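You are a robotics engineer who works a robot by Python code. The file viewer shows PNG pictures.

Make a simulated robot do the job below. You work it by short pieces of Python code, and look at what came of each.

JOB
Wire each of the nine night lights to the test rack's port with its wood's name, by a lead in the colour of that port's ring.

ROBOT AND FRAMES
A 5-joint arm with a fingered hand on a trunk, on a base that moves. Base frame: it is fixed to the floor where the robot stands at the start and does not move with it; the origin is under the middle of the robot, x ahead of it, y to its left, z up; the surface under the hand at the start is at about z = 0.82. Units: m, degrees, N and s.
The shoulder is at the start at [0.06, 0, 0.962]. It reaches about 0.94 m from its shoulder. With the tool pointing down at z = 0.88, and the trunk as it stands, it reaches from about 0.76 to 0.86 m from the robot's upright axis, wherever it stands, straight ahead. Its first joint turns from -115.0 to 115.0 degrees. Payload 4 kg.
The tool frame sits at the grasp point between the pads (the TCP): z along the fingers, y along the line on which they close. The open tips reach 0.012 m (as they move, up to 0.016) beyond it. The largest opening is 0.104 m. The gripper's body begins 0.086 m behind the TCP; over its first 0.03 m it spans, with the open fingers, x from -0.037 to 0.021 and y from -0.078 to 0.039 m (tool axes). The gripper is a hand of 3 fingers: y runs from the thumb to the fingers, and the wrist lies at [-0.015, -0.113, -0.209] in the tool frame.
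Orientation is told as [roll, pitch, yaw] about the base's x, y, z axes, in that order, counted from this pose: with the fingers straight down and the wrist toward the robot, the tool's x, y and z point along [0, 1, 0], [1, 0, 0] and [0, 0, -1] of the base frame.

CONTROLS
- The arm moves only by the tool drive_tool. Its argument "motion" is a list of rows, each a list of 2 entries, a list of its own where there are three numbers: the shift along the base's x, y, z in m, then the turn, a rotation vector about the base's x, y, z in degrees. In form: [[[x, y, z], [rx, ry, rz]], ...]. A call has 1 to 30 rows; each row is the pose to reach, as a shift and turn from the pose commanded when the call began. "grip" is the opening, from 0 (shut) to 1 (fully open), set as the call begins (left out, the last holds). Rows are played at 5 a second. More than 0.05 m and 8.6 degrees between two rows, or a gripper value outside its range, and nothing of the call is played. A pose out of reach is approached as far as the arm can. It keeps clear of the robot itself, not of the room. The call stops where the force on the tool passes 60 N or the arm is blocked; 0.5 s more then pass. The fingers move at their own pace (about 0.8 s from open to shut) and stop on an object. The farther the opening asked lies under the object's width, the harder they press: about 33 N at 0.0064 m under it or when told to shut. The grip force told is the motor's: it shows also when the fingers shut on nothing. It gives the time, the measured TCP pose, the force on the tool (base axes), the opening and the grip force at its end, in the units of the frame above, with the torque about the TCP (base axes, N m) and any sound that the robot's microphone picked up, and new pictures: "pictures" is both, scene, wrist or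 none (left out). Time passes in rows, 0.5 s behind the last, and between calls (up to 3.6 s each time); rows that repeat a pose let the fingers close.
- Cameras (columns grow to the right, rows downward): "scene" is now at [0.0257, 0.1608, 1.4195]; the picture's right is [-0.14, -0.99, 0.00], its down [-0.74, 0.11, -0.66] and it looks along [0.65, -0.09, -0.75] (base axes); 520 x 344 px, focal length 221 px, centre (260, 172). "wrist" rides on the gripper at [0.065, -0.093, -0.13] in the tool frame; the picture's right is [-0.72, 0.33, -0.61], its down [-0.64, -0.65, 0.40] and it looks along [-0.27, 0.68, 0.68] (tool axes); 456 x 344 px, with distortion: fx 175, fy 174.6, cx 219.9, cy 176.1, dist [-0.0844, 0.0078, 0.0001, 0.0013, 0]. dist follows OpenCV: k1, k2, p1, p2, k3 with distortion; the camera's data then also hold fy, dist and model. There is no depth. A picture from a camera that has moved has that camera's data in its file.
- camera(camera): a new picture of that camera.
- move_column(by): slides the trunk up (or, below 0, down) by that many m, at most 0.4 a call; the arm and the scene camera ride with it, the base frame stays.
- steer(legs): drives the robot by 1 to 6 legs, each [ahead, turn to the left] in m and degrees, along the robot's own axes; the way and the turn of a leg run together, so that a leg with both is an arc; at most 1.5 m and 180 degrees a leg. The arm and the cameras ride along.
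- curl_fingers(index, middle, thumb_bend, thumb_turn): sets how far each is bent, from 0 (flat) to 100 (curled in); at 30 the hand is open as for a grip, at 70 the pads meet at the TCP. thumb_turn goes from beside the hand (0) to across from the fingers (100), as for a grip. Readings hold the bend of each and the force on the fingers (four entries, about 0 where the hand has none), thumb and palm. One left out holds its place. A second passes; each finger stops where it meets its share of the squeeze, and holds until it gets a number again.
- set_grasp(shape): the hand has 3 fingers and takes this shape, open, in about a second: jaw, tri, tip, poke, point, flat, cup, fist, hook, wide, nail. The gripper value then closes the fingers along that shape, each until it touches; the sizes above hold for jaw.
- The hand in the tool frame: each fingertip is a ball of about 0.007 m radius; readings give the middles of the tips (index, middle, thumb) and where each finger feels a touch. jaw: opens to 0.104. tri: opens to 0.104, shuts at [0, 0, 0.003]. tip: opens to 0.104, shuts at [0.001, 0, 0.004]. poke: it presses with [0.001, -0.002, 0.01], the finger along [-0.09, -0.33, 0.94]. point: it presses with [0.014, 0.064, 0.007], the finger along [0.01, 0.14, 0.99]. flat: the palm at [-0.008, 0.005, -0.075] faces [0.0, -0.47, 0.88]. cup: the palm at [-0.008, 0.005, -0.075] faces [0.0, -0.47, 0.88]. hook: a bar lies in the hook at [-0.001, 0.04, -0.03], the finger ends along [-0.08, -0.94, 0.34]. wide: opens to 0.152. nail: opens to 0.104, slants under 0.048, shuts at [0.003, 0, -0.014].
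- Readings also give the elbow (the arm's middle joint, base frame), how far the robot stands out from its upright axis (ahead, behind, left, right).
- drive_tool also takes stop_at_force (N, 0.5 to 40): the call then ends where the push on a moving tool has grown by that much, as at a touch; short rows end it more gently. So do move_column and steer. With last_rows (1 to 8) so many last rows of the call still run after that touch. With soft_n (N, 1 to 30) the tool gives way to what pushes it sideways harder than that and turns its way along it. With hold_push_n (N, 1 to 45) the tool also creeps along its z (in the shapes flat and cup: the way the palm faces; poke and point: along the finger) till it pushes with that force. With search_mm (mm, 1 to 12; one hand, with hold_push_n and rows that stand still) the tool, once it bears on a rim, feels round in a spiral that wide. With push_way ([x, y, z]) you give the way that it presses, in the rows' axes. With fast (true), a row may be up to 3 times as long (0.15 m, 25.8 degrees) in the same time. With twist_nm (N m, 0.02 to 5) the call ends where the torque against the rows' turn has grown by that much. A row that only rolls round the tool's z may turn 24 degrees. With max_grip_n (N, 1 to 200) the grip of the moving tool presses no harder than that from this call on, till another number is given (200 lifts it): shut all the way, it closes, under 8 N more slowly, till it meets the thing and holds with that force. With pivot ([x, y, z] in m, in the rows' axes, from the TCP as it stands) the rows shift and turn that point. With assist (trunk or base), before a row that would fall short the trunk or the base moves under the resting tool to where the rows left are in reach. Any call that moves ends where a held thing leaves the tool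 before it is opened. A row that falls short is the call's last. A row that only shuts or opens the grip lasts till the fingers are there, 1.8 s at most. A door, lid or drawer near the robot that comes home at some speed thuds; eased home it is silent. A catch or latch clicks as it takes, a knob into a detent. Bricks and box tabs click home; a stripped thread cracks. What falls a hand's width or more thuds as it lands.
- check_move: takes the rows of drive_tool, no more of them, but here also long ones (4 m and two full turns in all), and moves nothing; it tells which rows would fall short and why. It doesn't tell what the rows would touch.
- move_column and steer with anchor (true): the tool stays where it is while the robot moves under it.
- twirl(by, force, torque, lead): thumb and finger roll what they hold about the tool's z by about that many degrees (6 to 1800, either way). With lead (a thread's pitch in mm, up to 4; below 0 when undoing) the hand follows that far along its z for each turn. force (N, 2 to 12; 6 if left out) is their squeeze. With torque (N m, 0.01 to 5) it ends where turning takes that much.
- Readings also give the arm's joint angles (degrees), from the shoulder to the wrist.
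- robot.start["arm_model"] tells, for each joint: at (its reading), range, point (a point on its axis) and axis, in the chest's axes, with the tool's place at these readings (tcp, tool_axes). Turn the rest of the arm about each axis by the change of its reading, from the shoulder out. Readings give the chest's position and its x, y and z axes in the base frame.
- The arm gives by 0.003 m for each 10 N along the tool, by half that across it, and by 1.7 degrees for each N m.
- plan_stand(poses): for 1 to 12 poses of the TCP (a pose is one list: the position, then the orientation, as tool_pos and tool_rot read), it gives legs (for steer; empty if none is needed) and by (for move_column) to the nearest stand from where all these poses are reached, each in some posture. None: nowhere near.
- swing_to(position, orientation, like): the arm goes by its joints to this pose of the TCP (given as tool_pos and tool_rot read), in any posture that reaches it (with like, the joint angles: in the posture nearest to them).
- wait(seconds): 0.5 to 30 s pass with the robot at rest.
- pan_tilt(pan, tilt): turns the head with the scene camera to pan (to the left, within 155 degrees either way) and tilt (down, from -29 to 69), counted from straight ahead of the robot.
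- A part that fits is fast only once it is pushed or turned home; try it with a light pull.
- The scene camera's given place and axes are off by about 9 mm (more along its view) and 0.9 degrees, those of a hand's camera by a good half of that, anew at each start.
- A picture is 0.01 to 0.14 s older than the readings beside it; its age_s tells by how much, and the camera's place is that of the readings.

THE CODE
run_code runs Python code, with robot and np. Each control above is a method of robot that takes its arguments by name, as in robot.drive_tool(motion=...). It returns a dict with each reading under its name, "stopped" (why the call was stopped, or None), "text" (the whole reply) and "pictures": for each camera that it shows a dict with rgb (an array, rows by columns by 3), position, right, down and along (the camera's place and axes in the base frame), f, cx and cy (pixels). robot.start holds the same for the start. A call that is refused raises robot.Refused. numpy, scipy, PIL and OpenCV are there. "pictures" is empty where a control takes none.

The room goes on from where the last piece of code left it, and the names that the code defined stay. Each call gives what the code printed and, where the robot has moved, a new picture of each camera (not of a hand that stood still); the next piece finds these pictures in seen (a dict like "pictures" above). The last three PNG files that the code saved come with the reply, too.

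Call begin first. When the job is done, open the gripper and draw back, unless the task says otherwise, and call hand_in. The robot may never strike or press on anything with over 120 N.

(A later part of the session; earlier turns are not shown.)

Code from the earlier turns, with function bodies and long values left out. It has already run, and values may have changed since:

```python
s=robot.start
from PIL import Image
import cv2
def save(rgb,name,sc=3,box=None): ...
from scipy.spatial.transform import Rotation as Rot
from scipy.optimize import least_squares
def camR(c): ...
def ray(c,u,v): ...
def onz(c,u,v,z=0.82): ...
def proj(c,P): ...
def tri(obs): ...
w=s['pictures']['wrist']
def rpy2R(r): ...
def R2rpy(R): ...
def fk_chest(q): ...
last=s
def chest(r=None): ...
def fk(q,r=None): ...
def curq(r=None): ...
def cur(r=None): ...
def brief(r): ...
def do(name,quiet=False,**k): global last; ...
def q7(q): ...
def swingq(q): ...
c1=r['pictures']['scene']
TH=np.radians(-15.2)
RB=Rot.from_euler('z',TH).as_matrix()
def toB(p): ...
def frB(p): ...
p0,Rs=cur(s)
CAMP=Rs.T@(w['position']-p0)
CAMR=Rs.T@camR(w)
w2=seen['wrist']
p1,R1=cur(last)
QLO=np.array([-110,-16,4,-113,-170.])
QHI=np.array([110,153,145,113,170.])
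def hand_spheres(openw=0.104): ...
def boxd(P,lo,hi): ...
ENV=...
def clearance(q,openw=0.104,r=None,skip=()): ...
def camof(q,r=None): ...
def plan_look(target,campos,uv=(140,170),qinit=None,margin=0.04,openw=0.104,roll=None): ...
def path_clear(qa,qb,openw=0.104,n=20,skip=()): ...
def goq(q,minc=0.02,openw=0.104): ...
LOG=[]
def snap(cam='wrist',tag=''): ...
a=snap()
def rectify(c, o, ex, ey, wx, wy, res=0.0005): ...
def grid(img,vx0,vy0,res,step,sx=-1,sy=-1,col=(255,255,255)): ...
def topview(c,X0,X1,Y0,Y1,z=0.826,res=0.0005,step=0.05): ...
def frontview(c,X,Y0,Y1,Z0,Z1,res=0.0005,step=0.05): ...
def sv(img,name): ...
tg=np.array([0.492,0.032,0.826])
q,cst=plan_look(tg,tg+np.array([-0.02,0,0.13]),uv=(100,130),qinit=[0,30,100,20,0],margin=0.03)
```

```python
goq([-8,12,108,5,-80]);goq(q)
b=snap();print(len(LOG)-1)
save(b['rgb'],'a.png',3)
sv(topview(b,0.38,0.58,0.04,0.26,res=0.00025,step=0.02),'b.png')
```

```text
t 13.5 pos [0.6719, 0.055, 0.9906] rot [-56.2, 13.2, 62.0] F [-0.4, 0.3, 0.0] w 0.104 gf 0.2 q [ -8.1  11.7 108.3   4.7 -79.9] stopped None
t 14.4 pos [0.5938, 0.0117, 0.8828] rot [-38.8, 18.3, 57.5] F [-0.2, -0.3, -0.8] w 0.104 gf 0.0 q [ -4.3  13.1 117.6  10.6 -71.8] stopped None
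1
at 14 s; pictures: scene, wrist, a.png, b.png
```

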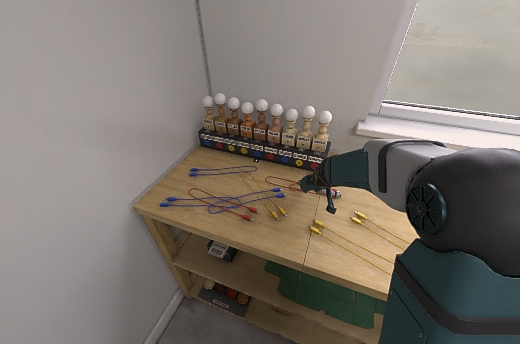

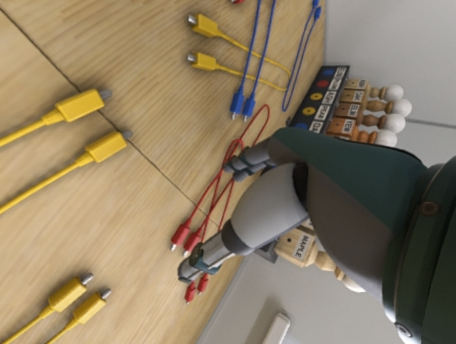

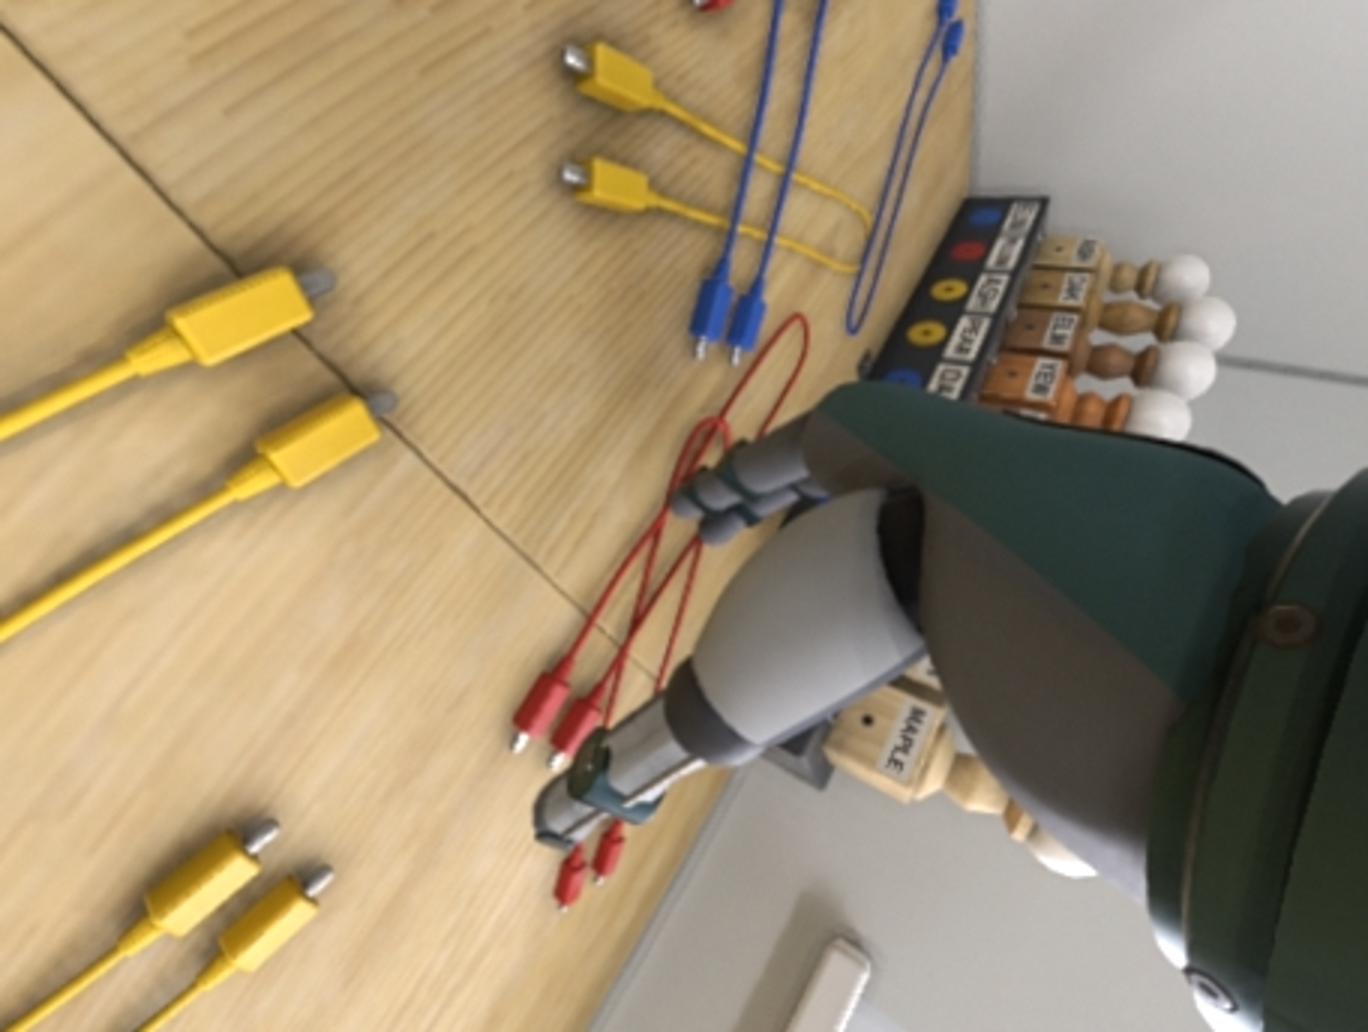

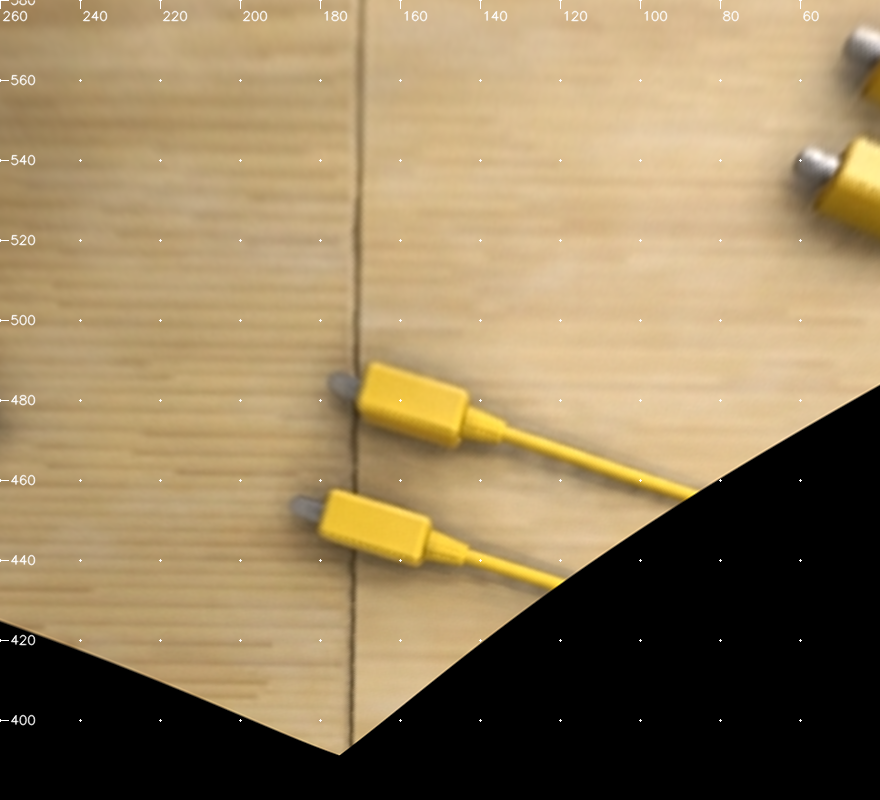

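```python
goq([0,5,100,30,-20],minc=0.02)
Z=[[[0,0,0],[0,0,0]]]
ims=[];ims2=[]
for sh in ['tip','nail','tri']:
    r=do('set_grasp',shape=sh,quiet=True);print(sh,r['width'],r['bend'],r['fingertips'])
    for g in [0.45,0.3,0.2,0.12,0.0]:
        r=do('drive_tool',motion=Z*2,grip=g,quiet=True,max_grip_n=10)
        print('  ',g,r['width'],r['grip_force'],r['bend'],r['fingertips'])
        if g==0.12:
            ims.append(snap()['rgb']);ims2.append(snap('scene')['rgb'])
sv(cv2.resize(np.hstack([i[90:300,150:350] for i in ims]),None,fx=2.6,fy=2.6,interpolation=cv2.INTER_CUBIC),'a.png')
u,v=proj(LOG[-1],cur()[0])[0].astype(int)
sv(cv2.resize(np.hstack([i[v-60:v+25,u-30:u+55] for i in ims2]),None,fx=6,fy=6,interpolation=cv2.INTER_CUBIC),'b.png')
```

```text
t 16.0 pos [0.6169, 0.0024, 1.0491] rot [-13.8, -5.9, 15.8] F [-0.7, -0.4, 0.0] w 0.104 gf 0.0 q [ -0.1   4.9  99.8  30.4 -19.8] stopped None
tip 0.098 [31.0, 90.0, 30.0, 97.0] [[-0.0002, 0.0584, 0.0023], [-0.009, -0.0023, -0.0421], [0.0003, -0.0594, 0.0017]]
   0.45 0.0469 0.0 [52.0, 93.0, 51.0, 100.0] [[0.0, 0.0297, 0.0036], [-0.0088, -0.0037, -0.047], [-0.0004, -0.0315, 0.0026]]
   0.3 0.0283 0.1 [65.0, 94.0, 60.0, 100.0] [[0.0007, 0.0162, 0.0026], [-0.0091, -0.0041, -0.0489], [0.001, -0.0165, 0.0017]]
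   0.2 0.0224 0.0 [62.0, 93.0, 62.0, 100.0] [[0.0009, 0.0166, 0.0041], [-0.0092, -0.0041, -0.0468], [-0.0002, -0.0161, 0.0025]]
   0.12 0.0138 9.4 [70.0, 94.0, 65.0, 100.0] [[0.0008, 0.0083, 0.002], [-0.0091, -0.0041, -0.049], [-0.0002, -0.0086, 0.0003]]
   0.0 0.0 10.1 [69.0, 96.0, 70.0, 100.0] [[0.0012, 0.0054, 0.0036], [-0.0089, -0.0044, -0.052], [0.0002, -0.0038, 0.0032]]
nail 0.0929 [32.0, 94.0, 31.0, 98.0] [[-0.0008, 0.0567, 0.003], [-0.0087, -0.0046, -0.0484], [0.0001, -0.0544, 0.0028]]
   0.45 0.0476 0.0 [61.0, 93.0, 39.0, 100.0] [[0.0013, 0.0295, -0.0136], [-0.0093, -0.0039, -0.047], [0.001, -0.0311, -0.0142]]
   0.3 0.0316 0.1 [70.0, 93.0, 50.0, 100.0] [[0.0015, 0.0226, -0.0146], [-0.0093, -0.0039, -0.047], [0.0005, -0.0226, -0.0149]]
   0.2 0.0209 0.0 [72.0, 93.0, 50.0, 100.0] [[0.0023, 0.0183, -0.0128], [-0.0093, -0.0039, -0.047], [0.0024, -0.018, -0.015]]
   0.12 0.0126 0.1 [74.0, 94.0, 50.0, 100.0] [[0.0037, 0.0113, -0.0144], [-0.0091, -0.0044, -0.0476], [0.0034, -0.0128, -0.0163]]
   0.0 0.0001 9.5 [77.0, 95.0, 51.0, 100.0] [[0.0079, 0.0028, -0.0153], [-0.0089, -0.0044, -0.0504], [0.0028, -0.0069, -0.0152]]
tri 0.0947 [33.0, 37.0, 32.0, 97.0] [[0.0086, 0.0526, 0.0048], [-0.0087, 0.0502, 0.004], [0.0, -0.0567, 0.0017]]
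   0.45 0.0473 0.2 [52.0, 52.0, 51.0, 100.0] [[0.009, 0.0314, 0.0045], [-0.0086, 0.0298, 0.0038], [-0.0002, -0.0309, 0.003]]
   0.3 0.0321 0.0 [58.0, 58.0, 58.0, 100.0] [[0.0081, 0.0228, 0.0041], [-0.0098, 0.0231, 0.0036], [0.0003, -0.0227, 0.0034]]
   0.2 0.0194 0.1 [62.0, 62.0, 63.0, 100.0] [[0.0083, 0.0168, 0.0047], [-0.0084, 0.0178, 0.0041], [0.0001, -0.0181, 0.0027]]
   0.12 0.0138 0.0 [65.0, 65.0, 65.0, 100.0] [[0.0087, 0.0126, 0.0039], [-0.0095, 0.015, 0.0038], [0.0004, -0.0145, 0.0027]]
   0.0 0.0 9.5 [71.0, 71.0, 70.0, 100.0] [[0.0077, 0.0017, 0.0039], [-0.0091, 0.0011, 0.0032], [0.0006, -0.0033, 0.0017]]
at 40 s; pictures: scene, wrist, a.png, b.png
```

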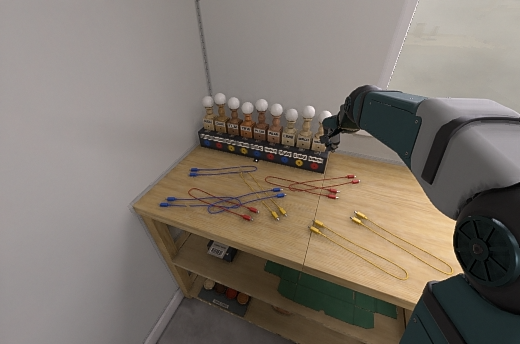

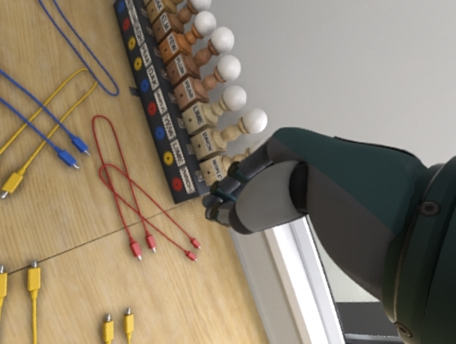

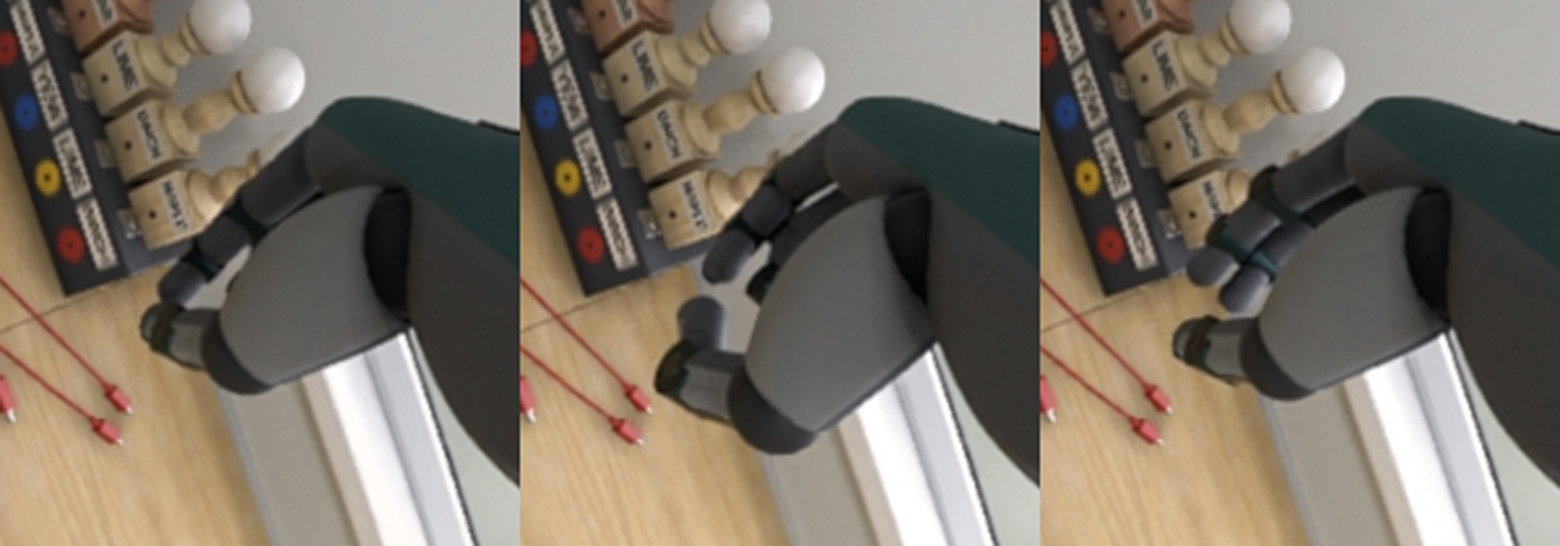

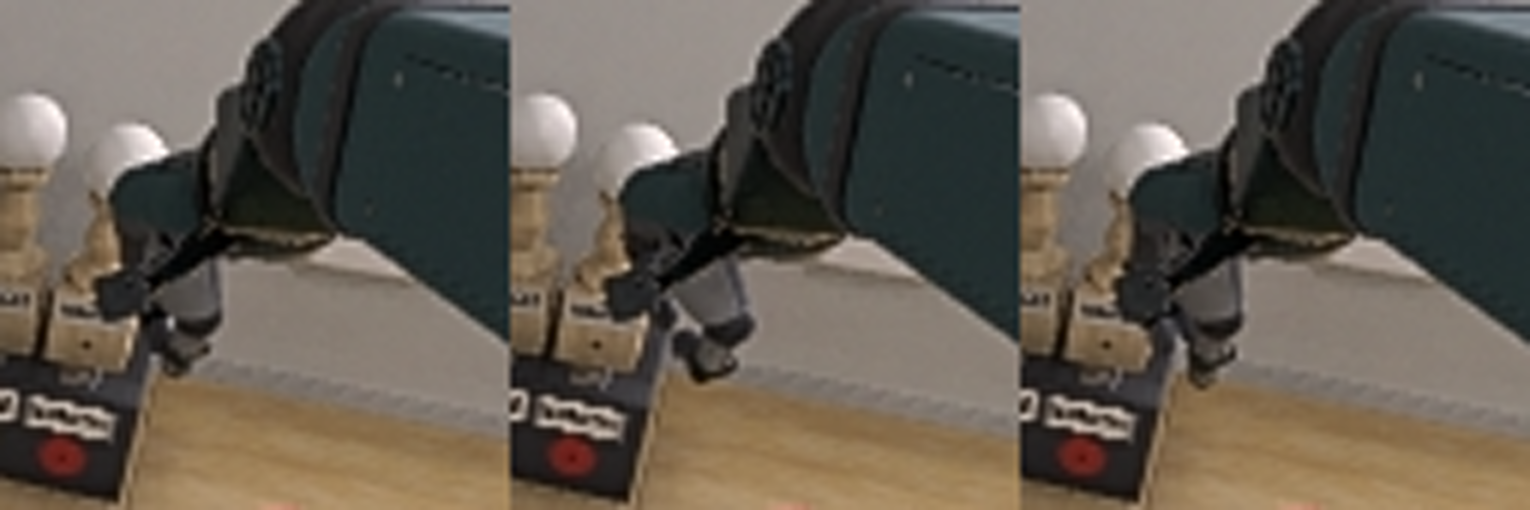

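```python
r=do('set_grasp',shape='tip',quiet=True)
for g in [0.45,0.3,0.2,0.3]:
    r=do('drive_tool',motion=Z*6,grip=g,quiet=True,max_grip_n=200)
    print('  ',g,r['width'],r['grip_force'],r['bend'],r['fingertips'])
goq([0,-10,90,70,0])
ims=[]
for pan,tilt in [(70,62),(145,55),(-145,50),(-15,69)]:
    r=do('pan_tilt',pan=pan,tilt=tilt,quiet=True);ims.append(r['pictures']['scene'])
sv(cv2.resize(np.vstack([np.hstack([ims[0]['rgb'],ims[1]['rgb']]),np.hstack([ims[2]['rgb'],ims[3]['rgb']])]),None,fx=1.5,fy=1.5,interpolation=cv2.INTER_CUBIC),'a.png')
fl=[topview(c,-1.2,0.6,-1.0,1.0,z=0.0,res=0.003,step=0.2) for c in ims]
sv(np.vstack([np.hstack(fl[:2]),np.hstack(fl[2:])]),'b.png')
```

```text
0.45 0.0468 0.0 [52.0, 93.0, 52.0, 100.0] [[0.0002, 0.0314, 0.0038], [-0.0098, -0.0045, -0.0466], [-0.0005, -0.0303, 0.0023]]
   0.3 0.027 0.0 [58.0, 93.0, 59.0, 100.0] [[-0.0005, 0.022, 0.0039], [-0.0098, -0.0045, -0.0466], [-0.0001, -0.0234, 0.0032]]
   0.2 0.0216 0.1 [63.0, 93.0, 62.0, 100.0] [[-0.0005, 0.0167, 0.0038], [-0.0098, -0.0045, -0.0466], [-0.0007, -0.0188, 0.003]]
   0.3 0.0307 0.1 [58.0, 93.0, 59.0, 100.0] [[-0.0002, 0.0225, 0.0042], [-0.0098, -0.0045, -0.0466], [0.0002, -0.0235, 0.0028]]
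t 50.4 pos [0.4669, 0.0158, 1.1808] rot [0.1, 6.9, 0.0] F [0.0, -0.1, -0.9] w 0.0314 gf 0.0 q [ -0.1 -10.2  90.   70.    0.3] stopped None
at 61 s; pictures: scene, wrist, a.png, b.png
```

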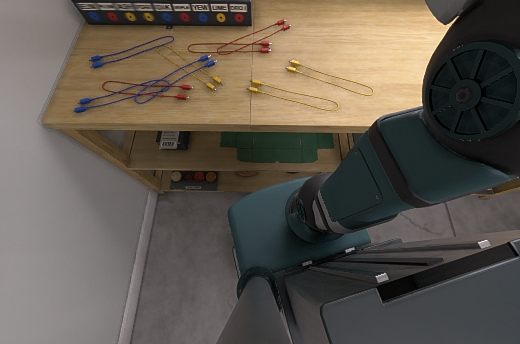

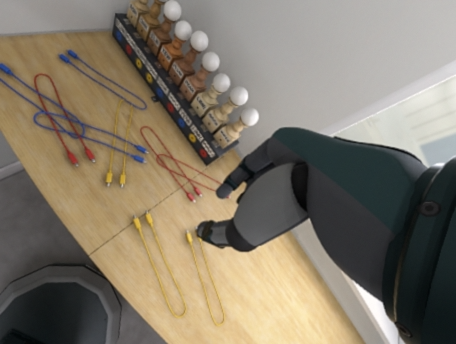

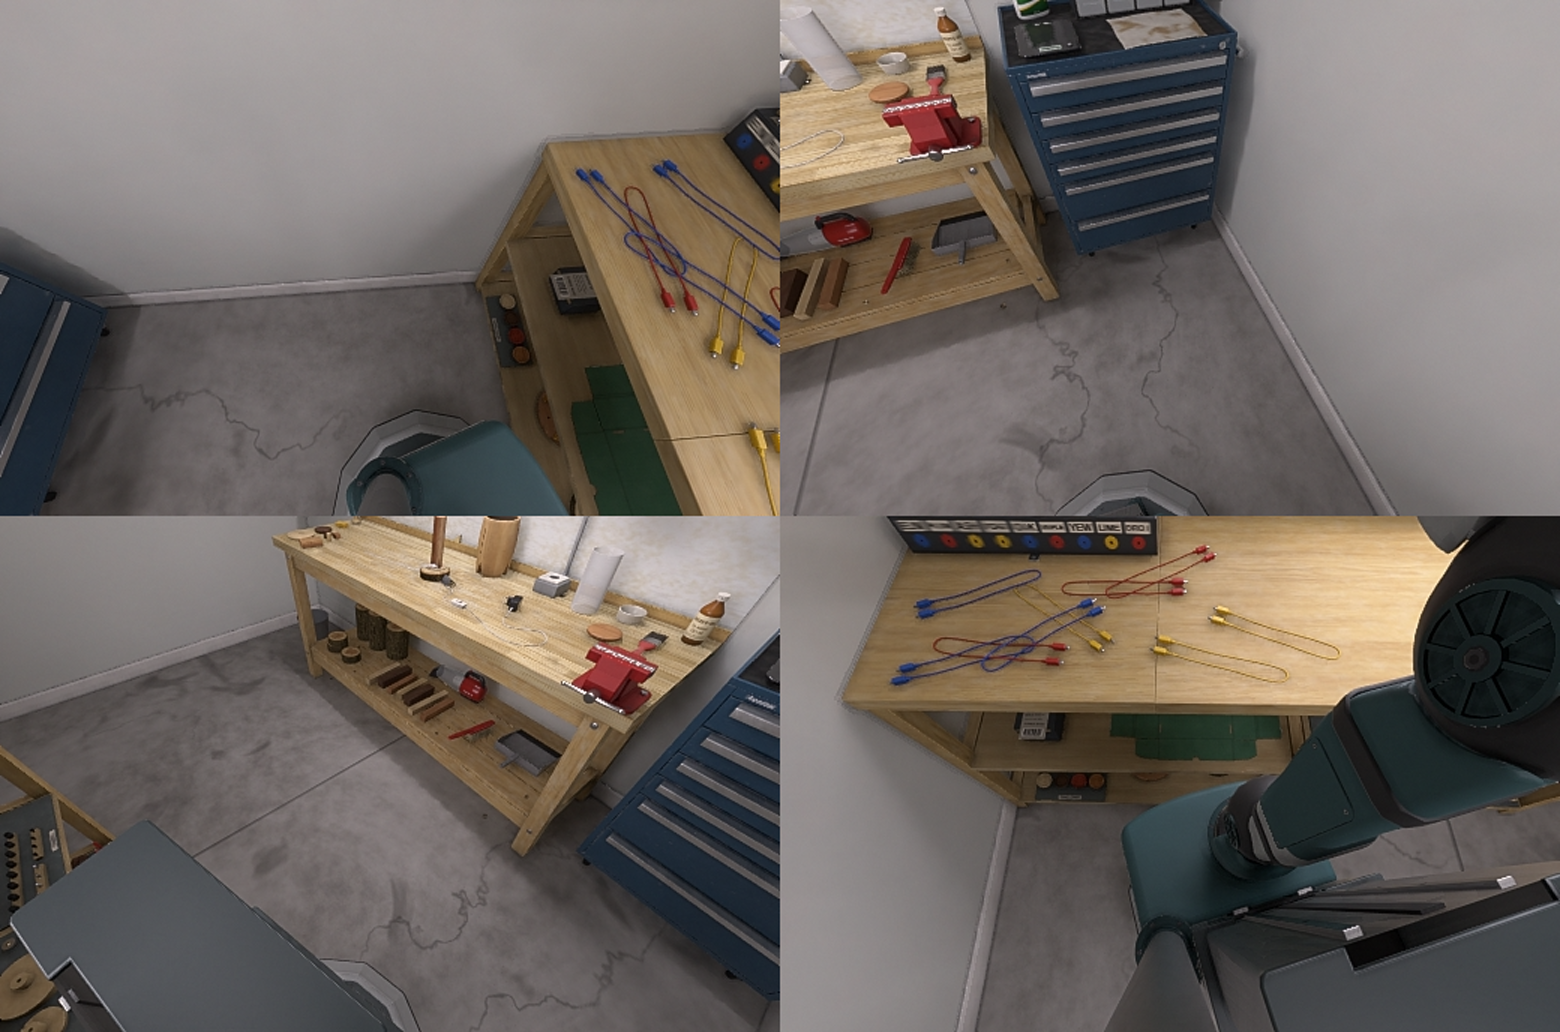

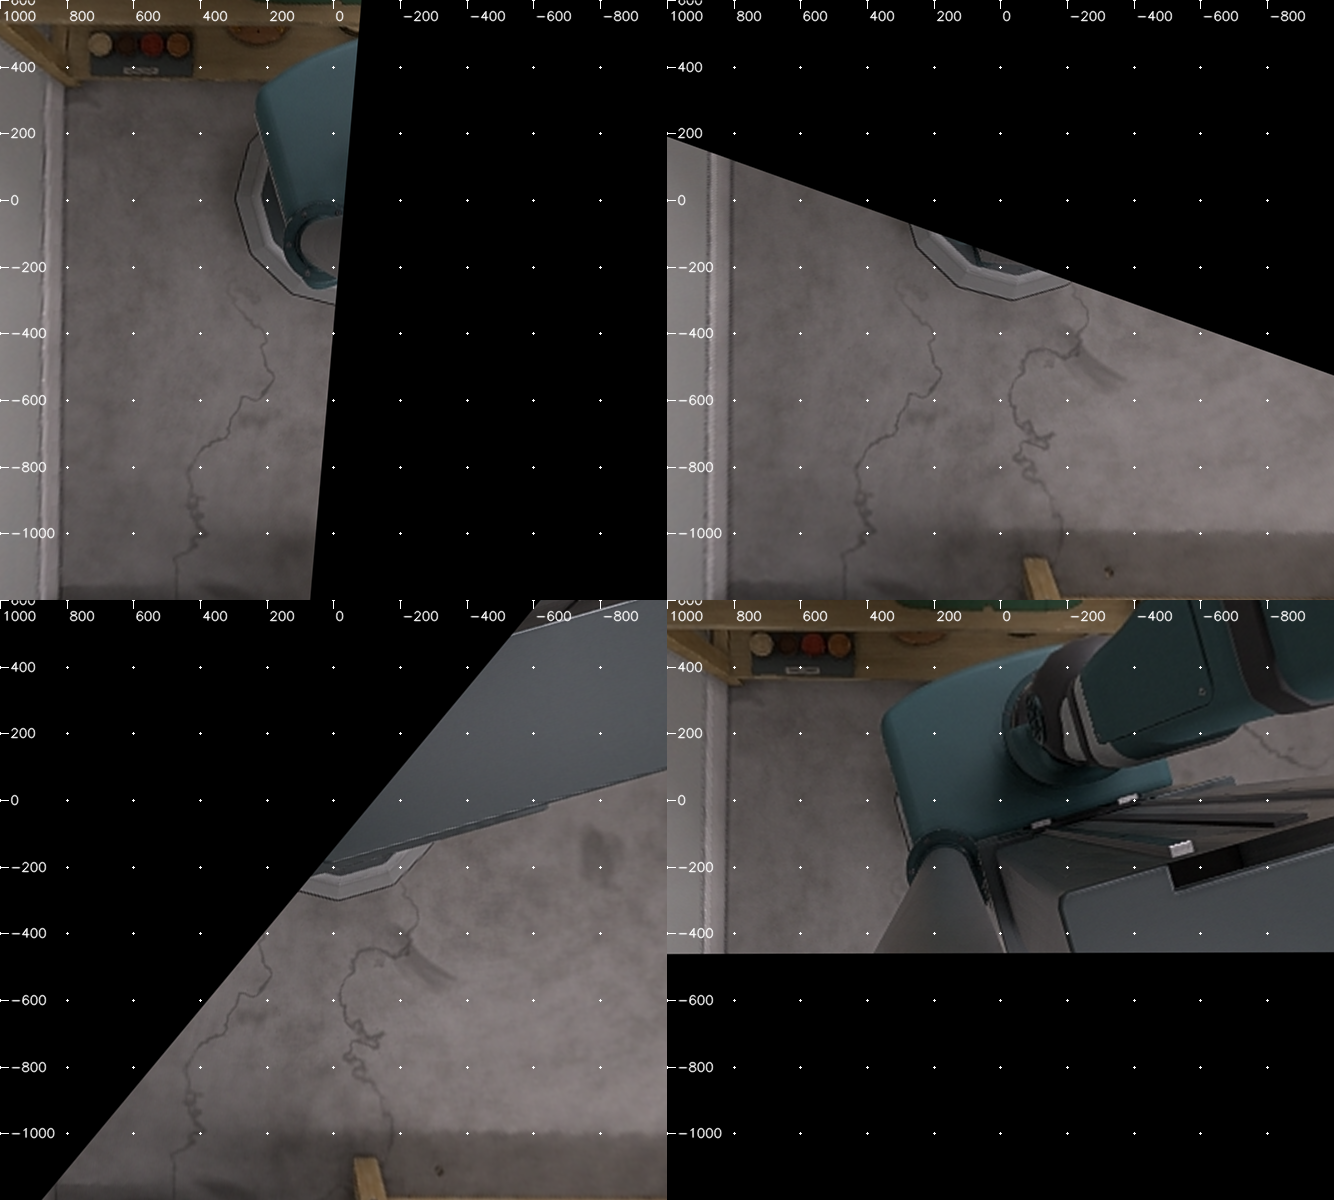

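```python
sv(topview(ims[3],0.30,0.80,-0.35,0.82,res=0.0008),'a.png')
goq([-25,10,85,50,-30])
c=snap();sv(topview(c,0.30,0.80,0.0,0.82,res=0.0006),'b.png')
```

```text
t 62.4 pos [0.5653, 0.2315, 1.0809] rot [-16.7, 5.7, 48.6] F [0.0, 0.0, -1.0] w 0.0314 gf 0.0 q [-25.   10.   84.8  50.3 -29.9] stopped None
at 62 s; pictures: scene, wrist, a.png, b.png
```

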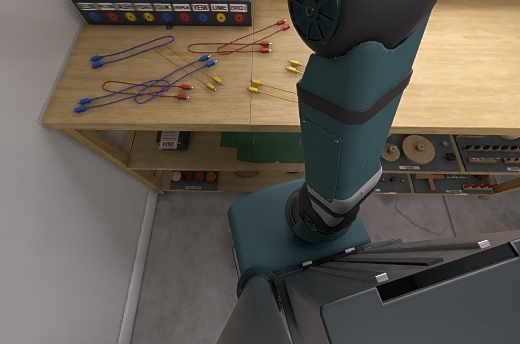

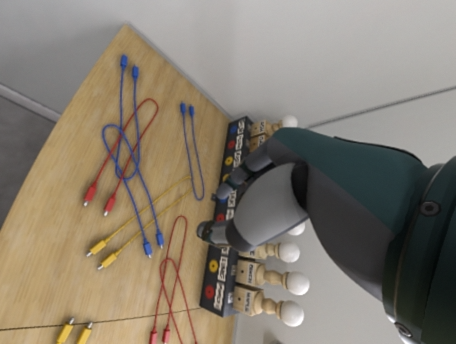

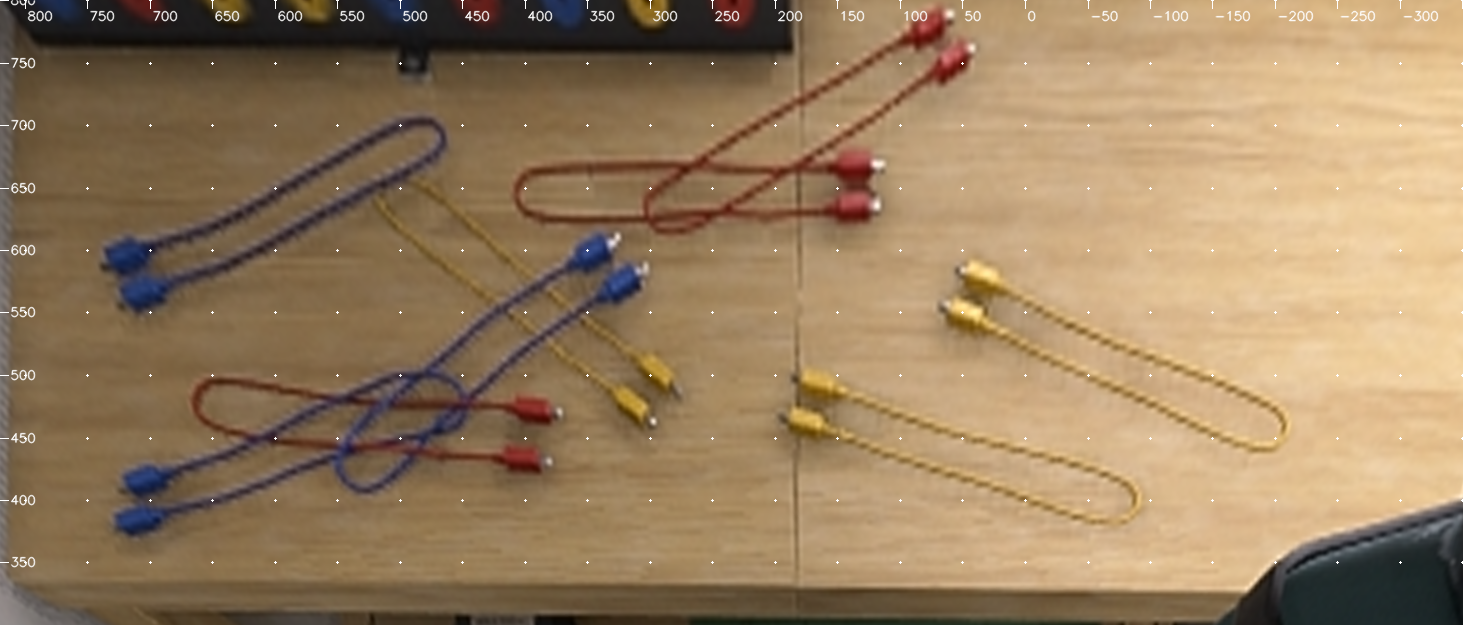

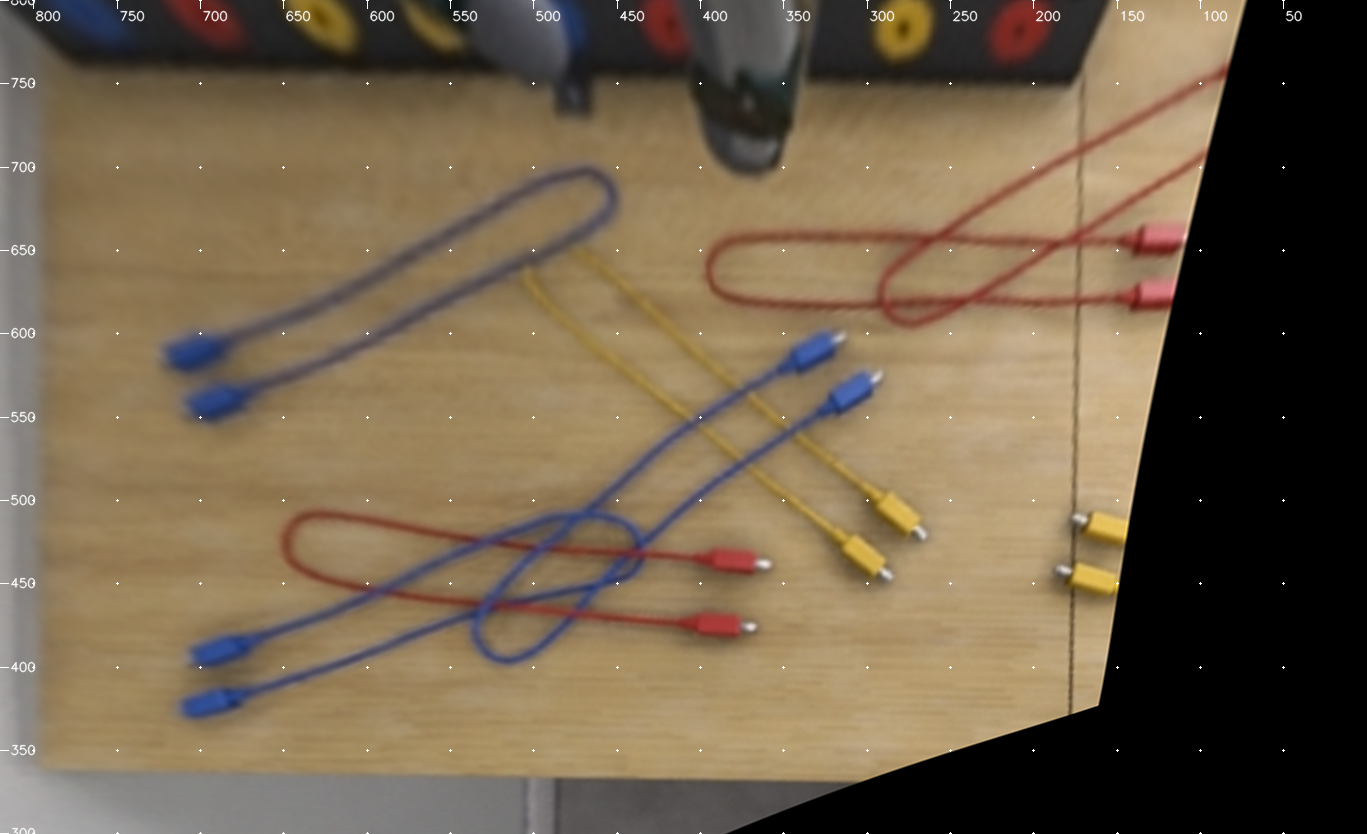

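```python
views=[]
specs=[([0.755,0.30,0.88],[0.54,0.25,0.97],(130,150),-90),
       ([0.755,0.30,0.88],[0.55,0.30,1.02],(140,120),-45),
       ([0.755,0.32,0.88],[0.58,0.30,1.05],(150,90),0),
       ([0.755,0.35,0.88],[0.55,0.33,1.05],(170,70),45),
       ([0.755,0.30,0.88],[0.55,0.35,1.03],(150,200),-20),
       ([0.755,0.45,0.88],[0.54,0.40,0.97],(120,170),-100),
       ([0.755,0.55,0.88],[0.55,0.47,0.99],(120,160),-80),
       ([0.755,0.40,0.88],[0.50,0.30,0.95],(120,200),-140),
       ([0.755,0.30,0.88],[0.52,0.15,1.0],(130,220),-120),
       ([0.755,0.35,0.88],[0.50,0.33,1.0],(200,70),90)]
qs=[]
for t,cp,uv,roll in specs:
    q,cst=plan_look(frB(t),frB(cp),uv=uv,qinit=[-15,30,90,10,roll],margin=0.04,openw=0.035,roll=roll)
    cp_,cR_=camof(q)
    print(np.round(q,0),round(cst,3),round(min(clearance(q,0.035).values()),3),toB(cp_),proj(dict(w,position=cp_,right=cR_[:,0],down=cR_[:,1],along=cR_[:,2]),frB(t)))
    qs.append(q)
```

```text
[-11.  25. 103. -25. -91.] 0.01 0.06 [0.5493 0.2272 0.9708] [[126.0207 157.4828]]
[ -3.  22.  97.  -2. -42.] 0.125 0.04 [0.5426 0.2179 1.0218] [[149.0722 157.2931]]
[ 0. 33. 81. 37. 14.] 0.059 0.04 [0.5962 0.2491 1.0476] [[172.6733 104.6987]]
[-8. 26. 95. 36. 52.] 0.011 0.041 [0.5567 0.3096 1.0516] [[181.4877  73.684 ]]
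[ -8.  27.  88.   6. -24.] 0.068 0.04 [0.5485 0.2906 1.0411] [[165.1623 221.0066]]
[ -24.   37.   83.  -12. -100.] 0.022 0.08 [0.5576 0.368  0.973 ] [[111.17   179.4977]]
[-26.  46.  63.  -2. -82.] 0.019 0.061 [0.5689 0.4426 0.9921] [[115.2785 172.0393]]
[ -24.   28.  108.  -21. -137.] 0.004 0.057 [0.5073 0.2875 0.9506] [[116.4409 199.7842]]
[ -15.   18.  112.   -1. -133.] 0.042 0.082 [0.5001 0.1894 0.9988] [[151.404  215.6139]]
[-20.  24. 117. -16. 101.] 0.025 0.04 [0.4896 0.3333 1.031 ] [[207.5297  85.7767]]
at 62 s; pictures: none, as the robot has not moved
```

```python
def gosafe(q,minc=0.03,openw=0.035):
    q=np.array(q,float);qa=curq()
    def ok(a,b,m=minc): return min(path_clear(a,b,openw).values())>=m
    m=min(minc,min(clearance(qa,openw).values())-0.003,min(clearance(q,openw).values())-0.003)
    if ok(qa,q,m): return swingq(q)
    for d in (5,10,15,22,30):
        a=qa+np.array([0,-d,d*0.5,0,0]);b=q+np.array([0,-d,d*0.5,0,0])
        a=np.clip(a,QLO,QHI);b=np.clip(b,QLO,QHI)
        if ok(qa,a,m) and ok(a,b,m) and ok(b,q,m):
            swingq(a);swingq(b);return swingq(q)
    raise Exception('no path')
for i in [6,5,7,8,0,1,4,2,3,9]:
    gosafe(qs[i]);do('wait',seconds=0.6,quiet=True)
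    c=snap();c['qcmd']=qs[i];views.append(c)
sv(np.vstack([np.hstack([v['rgb'] for v in views[i*3:i*3+3]]) for i in range(3)]),'a.png')
sv(frontview(views[0],0.758,0.35,0.82,0.80,1.0,res=0.0004),'b.png')
```

```text
t 64.3 pos [0.8236, 0.3413, 1.0053] rot [-71.5, 3.9, 78.7] F [-0.8, -0.2, 0.3] w 0.0314 gf 0.1 q [-26.3  45.7  63.   -1.7 -81.9] stopped None
t 66.0 pos [0.7874, 0.2838, 0.9847] rot [-81.2, 18.7, 80.2] F [0.5, -0.9, 0.1] w 0.0314 gf 0.0 q [ -24.1   37.    83.   -12.  -100.1] stopped None
t 68.0 pos [0.696, 0.2521, 0.9243] rot [-95.6, 52.0, 86.1] F [-0.7, 0.4, 0.1] w 0.0314 gf 0.1 q [ -24.6   28.1  108.5  -21.4 -137.3] stopped None
t 69.8 pos [0.6721, 0.1307, 0.9387] rot [-72.5, 52.8, 92.7] F [0.1, -0.1, 0.5] w 0.0314 gf 0.1 q [ -15.4   17.4  112.5   -1.3 -132.5] stopped None
t 71.8 pos [0.7571, 0.1043, 0.9984] rot [-80.0, 8.2, 65.2] F [0.0, 0.0, 1.1] w 0.0314 gf 0.0 q [-11.4  24.6 103.5 -25.1 -90.7] stopped None
t 73.8 pos [0.7439, 0.0247, 0.9833] rot [-38.3, -14.9, 36.9] F [0.5, 0.3, 0.5] w 0.0314 gf 0.0 q [ -3.2  22.   97.2  -2.4 -42.2] stopped None
t 75.4 pos [0.76, 0.0957, 0.9774] rot [-21.0, -18.2, 27.5] F [-0.1, 0.1, -0.2] w 0.0314 gf 0.1 q [ -7.8  27.1  87.8   6.3 -23.6] stopped None
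t 77.3 pos [0.6981, 0.023, 0.8988] rot [6.8, 8.7, -11.2] F [0.4, 0.0, -0.6] w 0.0314 gf 0.1 q [ 0.  32.2 81.7 37.  13.9] stopped None
t 79.2 pos [0.6385, 0.1199, 0.8839] rot [19.8, 20.7, -34.3] F [-0.4, 0.0, 1.1] w 0.0314 gf 0.0 q [-8.1 25.4 95.2 35.7 52. ] stopped None
t 80.7 pos [0.6262, 0.1199, 0.917] rot [21.4, 19.1, -33.7] F [-0.4, 0.9, 0.2] w 0.0314 gf 0.0 q [-8.2 20.4 97.7 36.  52.1] stopped None
t 82.4 pos [0.6354, 0.2382, 0.9227] rot [68.2, 27.2, -42.1] F [-0.6, 0.2, -0.1] w 0.0314 gf 0.1 q [-19.6  19.  119.1 -15.5 101.4] stopped None
t 83.2 pos [0.6442, 0.2419, 0.8887] rot [65.8, 28.3, -43.2] F [-0.3, -0.2, 0.3] w 0.0314 gf 0.1 q [-19.6  24.  116.7 -15.6 101.4] stopped None
at 84 s; pictures: scene, wrist, a.png, b.png
```

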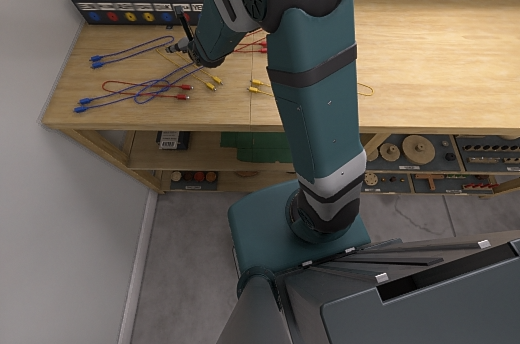

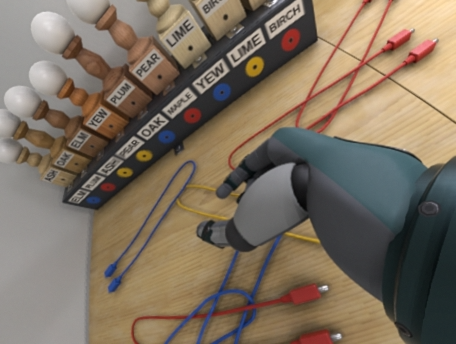

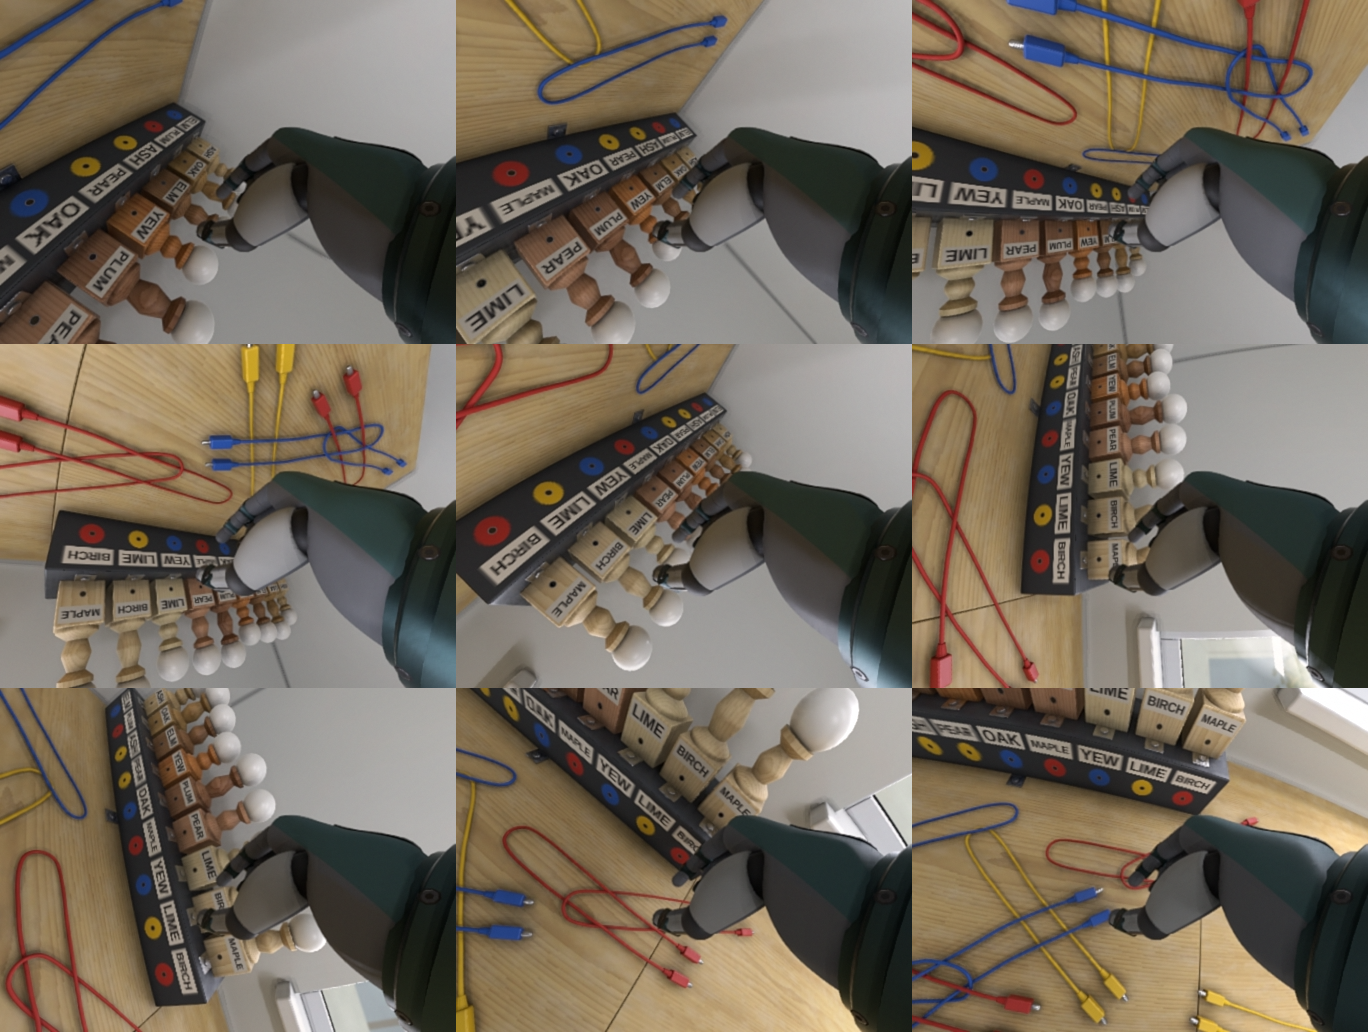

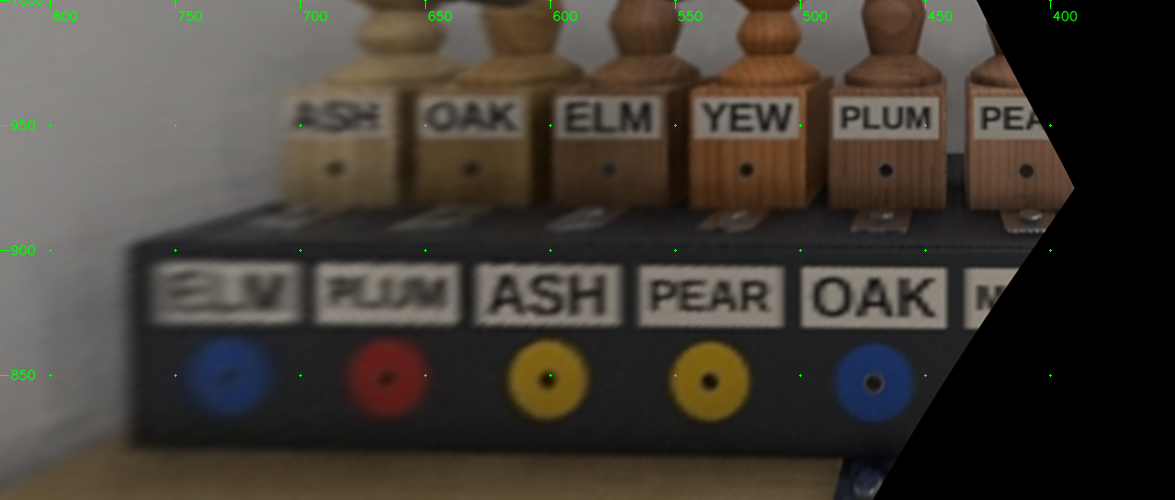

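```python
from scipy import ndimage as ndi
PCOL='brryybrbyr'
PCOL=['b','r','y','y','b','r','b','y','r']
PORTP=np.array([[0.757,0.737-0.0655*i,0.846] for i in range(9)])
LAMPP=np.array([[0.788,0.737-0.0655*i,0.92] for i in range(9)])
# mask of the hand in the wrist picture
HM=np.zeros((344,456),np.uint8)
cv2.fillPoly(HM,[np.array([(190,222),(208,185),(240,150),(272,122),(340,130),(425,160),(456,152),(456,344),(385,344),(375,300),(330,270),(305,230),(245,258),(195,250)])],1)
def colscore(img,col):
    f=img.astype(float);R,G,B=f[...,0],f[...,1],f[...,2]
    if col=='b': return B-(R+G)/2
    if col=='r': return R-np.maximum(G,B)*1.0-0.0
    if col=='y': return np.minimum(R,G*1.15)-B
def inimg(c,P,m=4):
    q=(np.atleast_2d(P)-np.array(c['position']))@camR(c)
    if (q[:,2]<0.03).any() or (np.hypot(q[:,0],q[:,1])>2.0*q[:,2]).any(): return False
    uv=proj(c,P);H,W=c['rgb'].shape[:2]
    if not((uv[:,0]>m)&(uv[:,0]<W-m)&(uv[:,1]>m)&(uv[:,1]<H-m)).all(): return False
    if W==456 and HM[uv[:,1].astype(int),uv[:,0].astype(int)].any(): return False
    return True
def det_ring(c,P,col,half=0.030,res=0.0005):
    circ=np.array([P+[0,0.019*np.cos(t),0.019*np.sin(t)] for t in np.arange(8)*np.pi/4])
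    if not inimg(c,frB(circ),1): return None
    img=rectify(c,frB(P+[0,half,half]),frB([0,-1,0]),np.array([0,0,-1.]),2*half,2*half,res)
    sc=colscore(img,col)
    n=sc.shape[0];yy,xx=np.mgrid[:n,:n];c0=half/res
    k=(np.hypot(*np.mgrid[-32:33,-32:33])<30).astype(np.float32);k/=k.sum()
    sm=cv2.filter2D(sc.astype(np.float32),-1,k,borderType=cv2.BORDER_CONSTANT)
    sm[np.hypot(xx-c0,yy-c0)>0.013/res]=-99
    y0,x0=np.unravel_index(sm.argmax(),sm.shape)
    for it in range(3):
        rr=np.hypot(xx-x0,yy-y0)*res
        hi=np.median(sc[(rr>0.007)&(rr<0.012)]);lo=np.median(sc[(rr>0.019)&(rr<0.022)])
        if hi-lo<12: return None
        m=ndi.binary_fill_holes((sc>(hi+lo)/2)&(rr<0.0205))
        lab,nl=ndi.label(m);l=lab[int(round(y0)),int(round(x0))]
        if l==0: return None
        m=lab==l;y0,x0=yy[m].mean(),xx[m].mean()
    rad=np.sqrt(m.sum()/np.pi)*res
    ev=np.linalg.eigvalsh(np.cov(xx[m],yy[m]))
    if not(0.0142<rad<0.018) or ev[1]/ev[0]>1.3: return None
    Q=P+[0,half-x0*res,half-y0*res]
    return proj(c,frB(Q))[0],rad
def det_hole(c,P,half=0.016,res=0.00025,rs=0.009):
    circ=np.array([P+[0,0.008*np.cos(t),0.008*np.sin(t)] for t in np.arange(8)*np.pi/4])
    if not inimg(c,frB(circ),1): return None
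    img=rectify(c,frB(P+[0,half,half]),frB([0,-1,0]),np.array([0,0,-1.]),2*half,2*half,res)
    g=img[...,0].astype(np.float32)
    n=g.shape[0];yy,xx=np.mgrid[:n,:n];c0=half/res
    d=cv2.GaussianBlur(g,(0,0),0.0015/res)/(cv2.GaussianBlur(g,(0,0),0.004/res)+1)
    d[np.hypot(xx-c0,yy-c0)>rs/res]=9
    y0,x0=np.unravel_index(d.argmin(),d.shape)
    if d.min()>0.85: return None
    for it in range(3):
        rr=np.hypot(xx-x0,yy-y0)*res
        bg=np.median(g[(rr>0.005)&(rr<0.007)]);mn=g[rr<0.003].min()
        wgt=np.clip(bg-g-0.35*(bg-mn),0,None)*(rr<0.0055)
        if wgt.sum()<=0: return None
        y0,x0=(yy*wgt).sum()/wgt.sum(),(xx*wgt).sum()/wgt.sum()
    if g[(rr>0.0055)&(rr<0.007)].std()>0.22*bg: return None
    Q=P+[0,half-x0*res,half-y0*res]
    return proj(c,frB(Q))[0],d.min()
def detect(c,maxd=0.42):
    out=[]
    for i in range(9):
        if np.linalg.norm(frB(PORTP[i])-c['position'])<maxd:
            o=det_ring(c,PORTP[i],PCOL[i])
            if o: out.append((i,o[0]))
        if np.linalg.norm(frB(LAMPP[i])-c['position'])<maxd-0.04:
            o=det_hole(c,LAMPP[i])
            if o: out.append((9+i,o[0]))
    return out
obs=[detect(v) for v in views]
for o in obs: print([k for k,_ in o])
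for k in range(18):
    ob=[(v,*uv) for v,o in zip(views,obs) for kk,uv in o if kk==k]
    if len(ob)>=2:
        P,e=tri(ob);print(k,len(ob),toB(P),np.abs(e).max())
```

```text
[0, 1, 10, 2, 11, 3, 12, 4, 13, 14]
[1, 2, 11, 3, 12, 4, 13, 5, 14, 15]
[3, 12, 4, 13, 5, 14, 6, 15]
[6, 15, 7, 16, 8, 17]
[3, 4, 13, 5, 14, 6, 15, 7, 16, 8, 17]
[4, 13, 5, 14, 6, 15, 7, 16, 8]
[3, 12, 4, 13, 5, 14, 6, 15, 7, 8, 17]
[3, 4, 5, 14, 6, 15, 7, 16]
[2, 3, 4, 5, 14, 6, 15, 7, 16, 8, 17]
[3, 4, 13, 5, 14, 6, 15, 7, 16, 8]
1 2 [0.7633 0.6722 0.8443] 0.5
2 3 [0.7691 0.6122 0.8416] 2.4
3 8 [0.7569 0.5359 0.8507] 3.5
4 9 [0.7535 0.4703 0.8522] 4.2
5 8 [0.7529 0.4069 0.852 ] 4.0
6 8 [0.7541 0.3436 0.8506] 4.2
7 7 [0.7535 0.2797 0.8506] 4.2
8 6 [0.752  0.214  0.8506] 4.5
11 2 [0.793  0.6026 0.9198] 0.5
12 4 [0.7905 0.5365 0.921 ] 2.9
13 7 [0.7827 0.4682 0.9235] 3.5
14 9 [0.784  0.406  0.9244] 5.5
15 9 [0.7849 0.3427 0.9237] 5.4
16 6 [0.7864 0.2791 0.9238] 4.6
17 4 [0.7953 0.2123 0.9197] 2.7
at 84 s; pictures: none, as the robot has not moved
```

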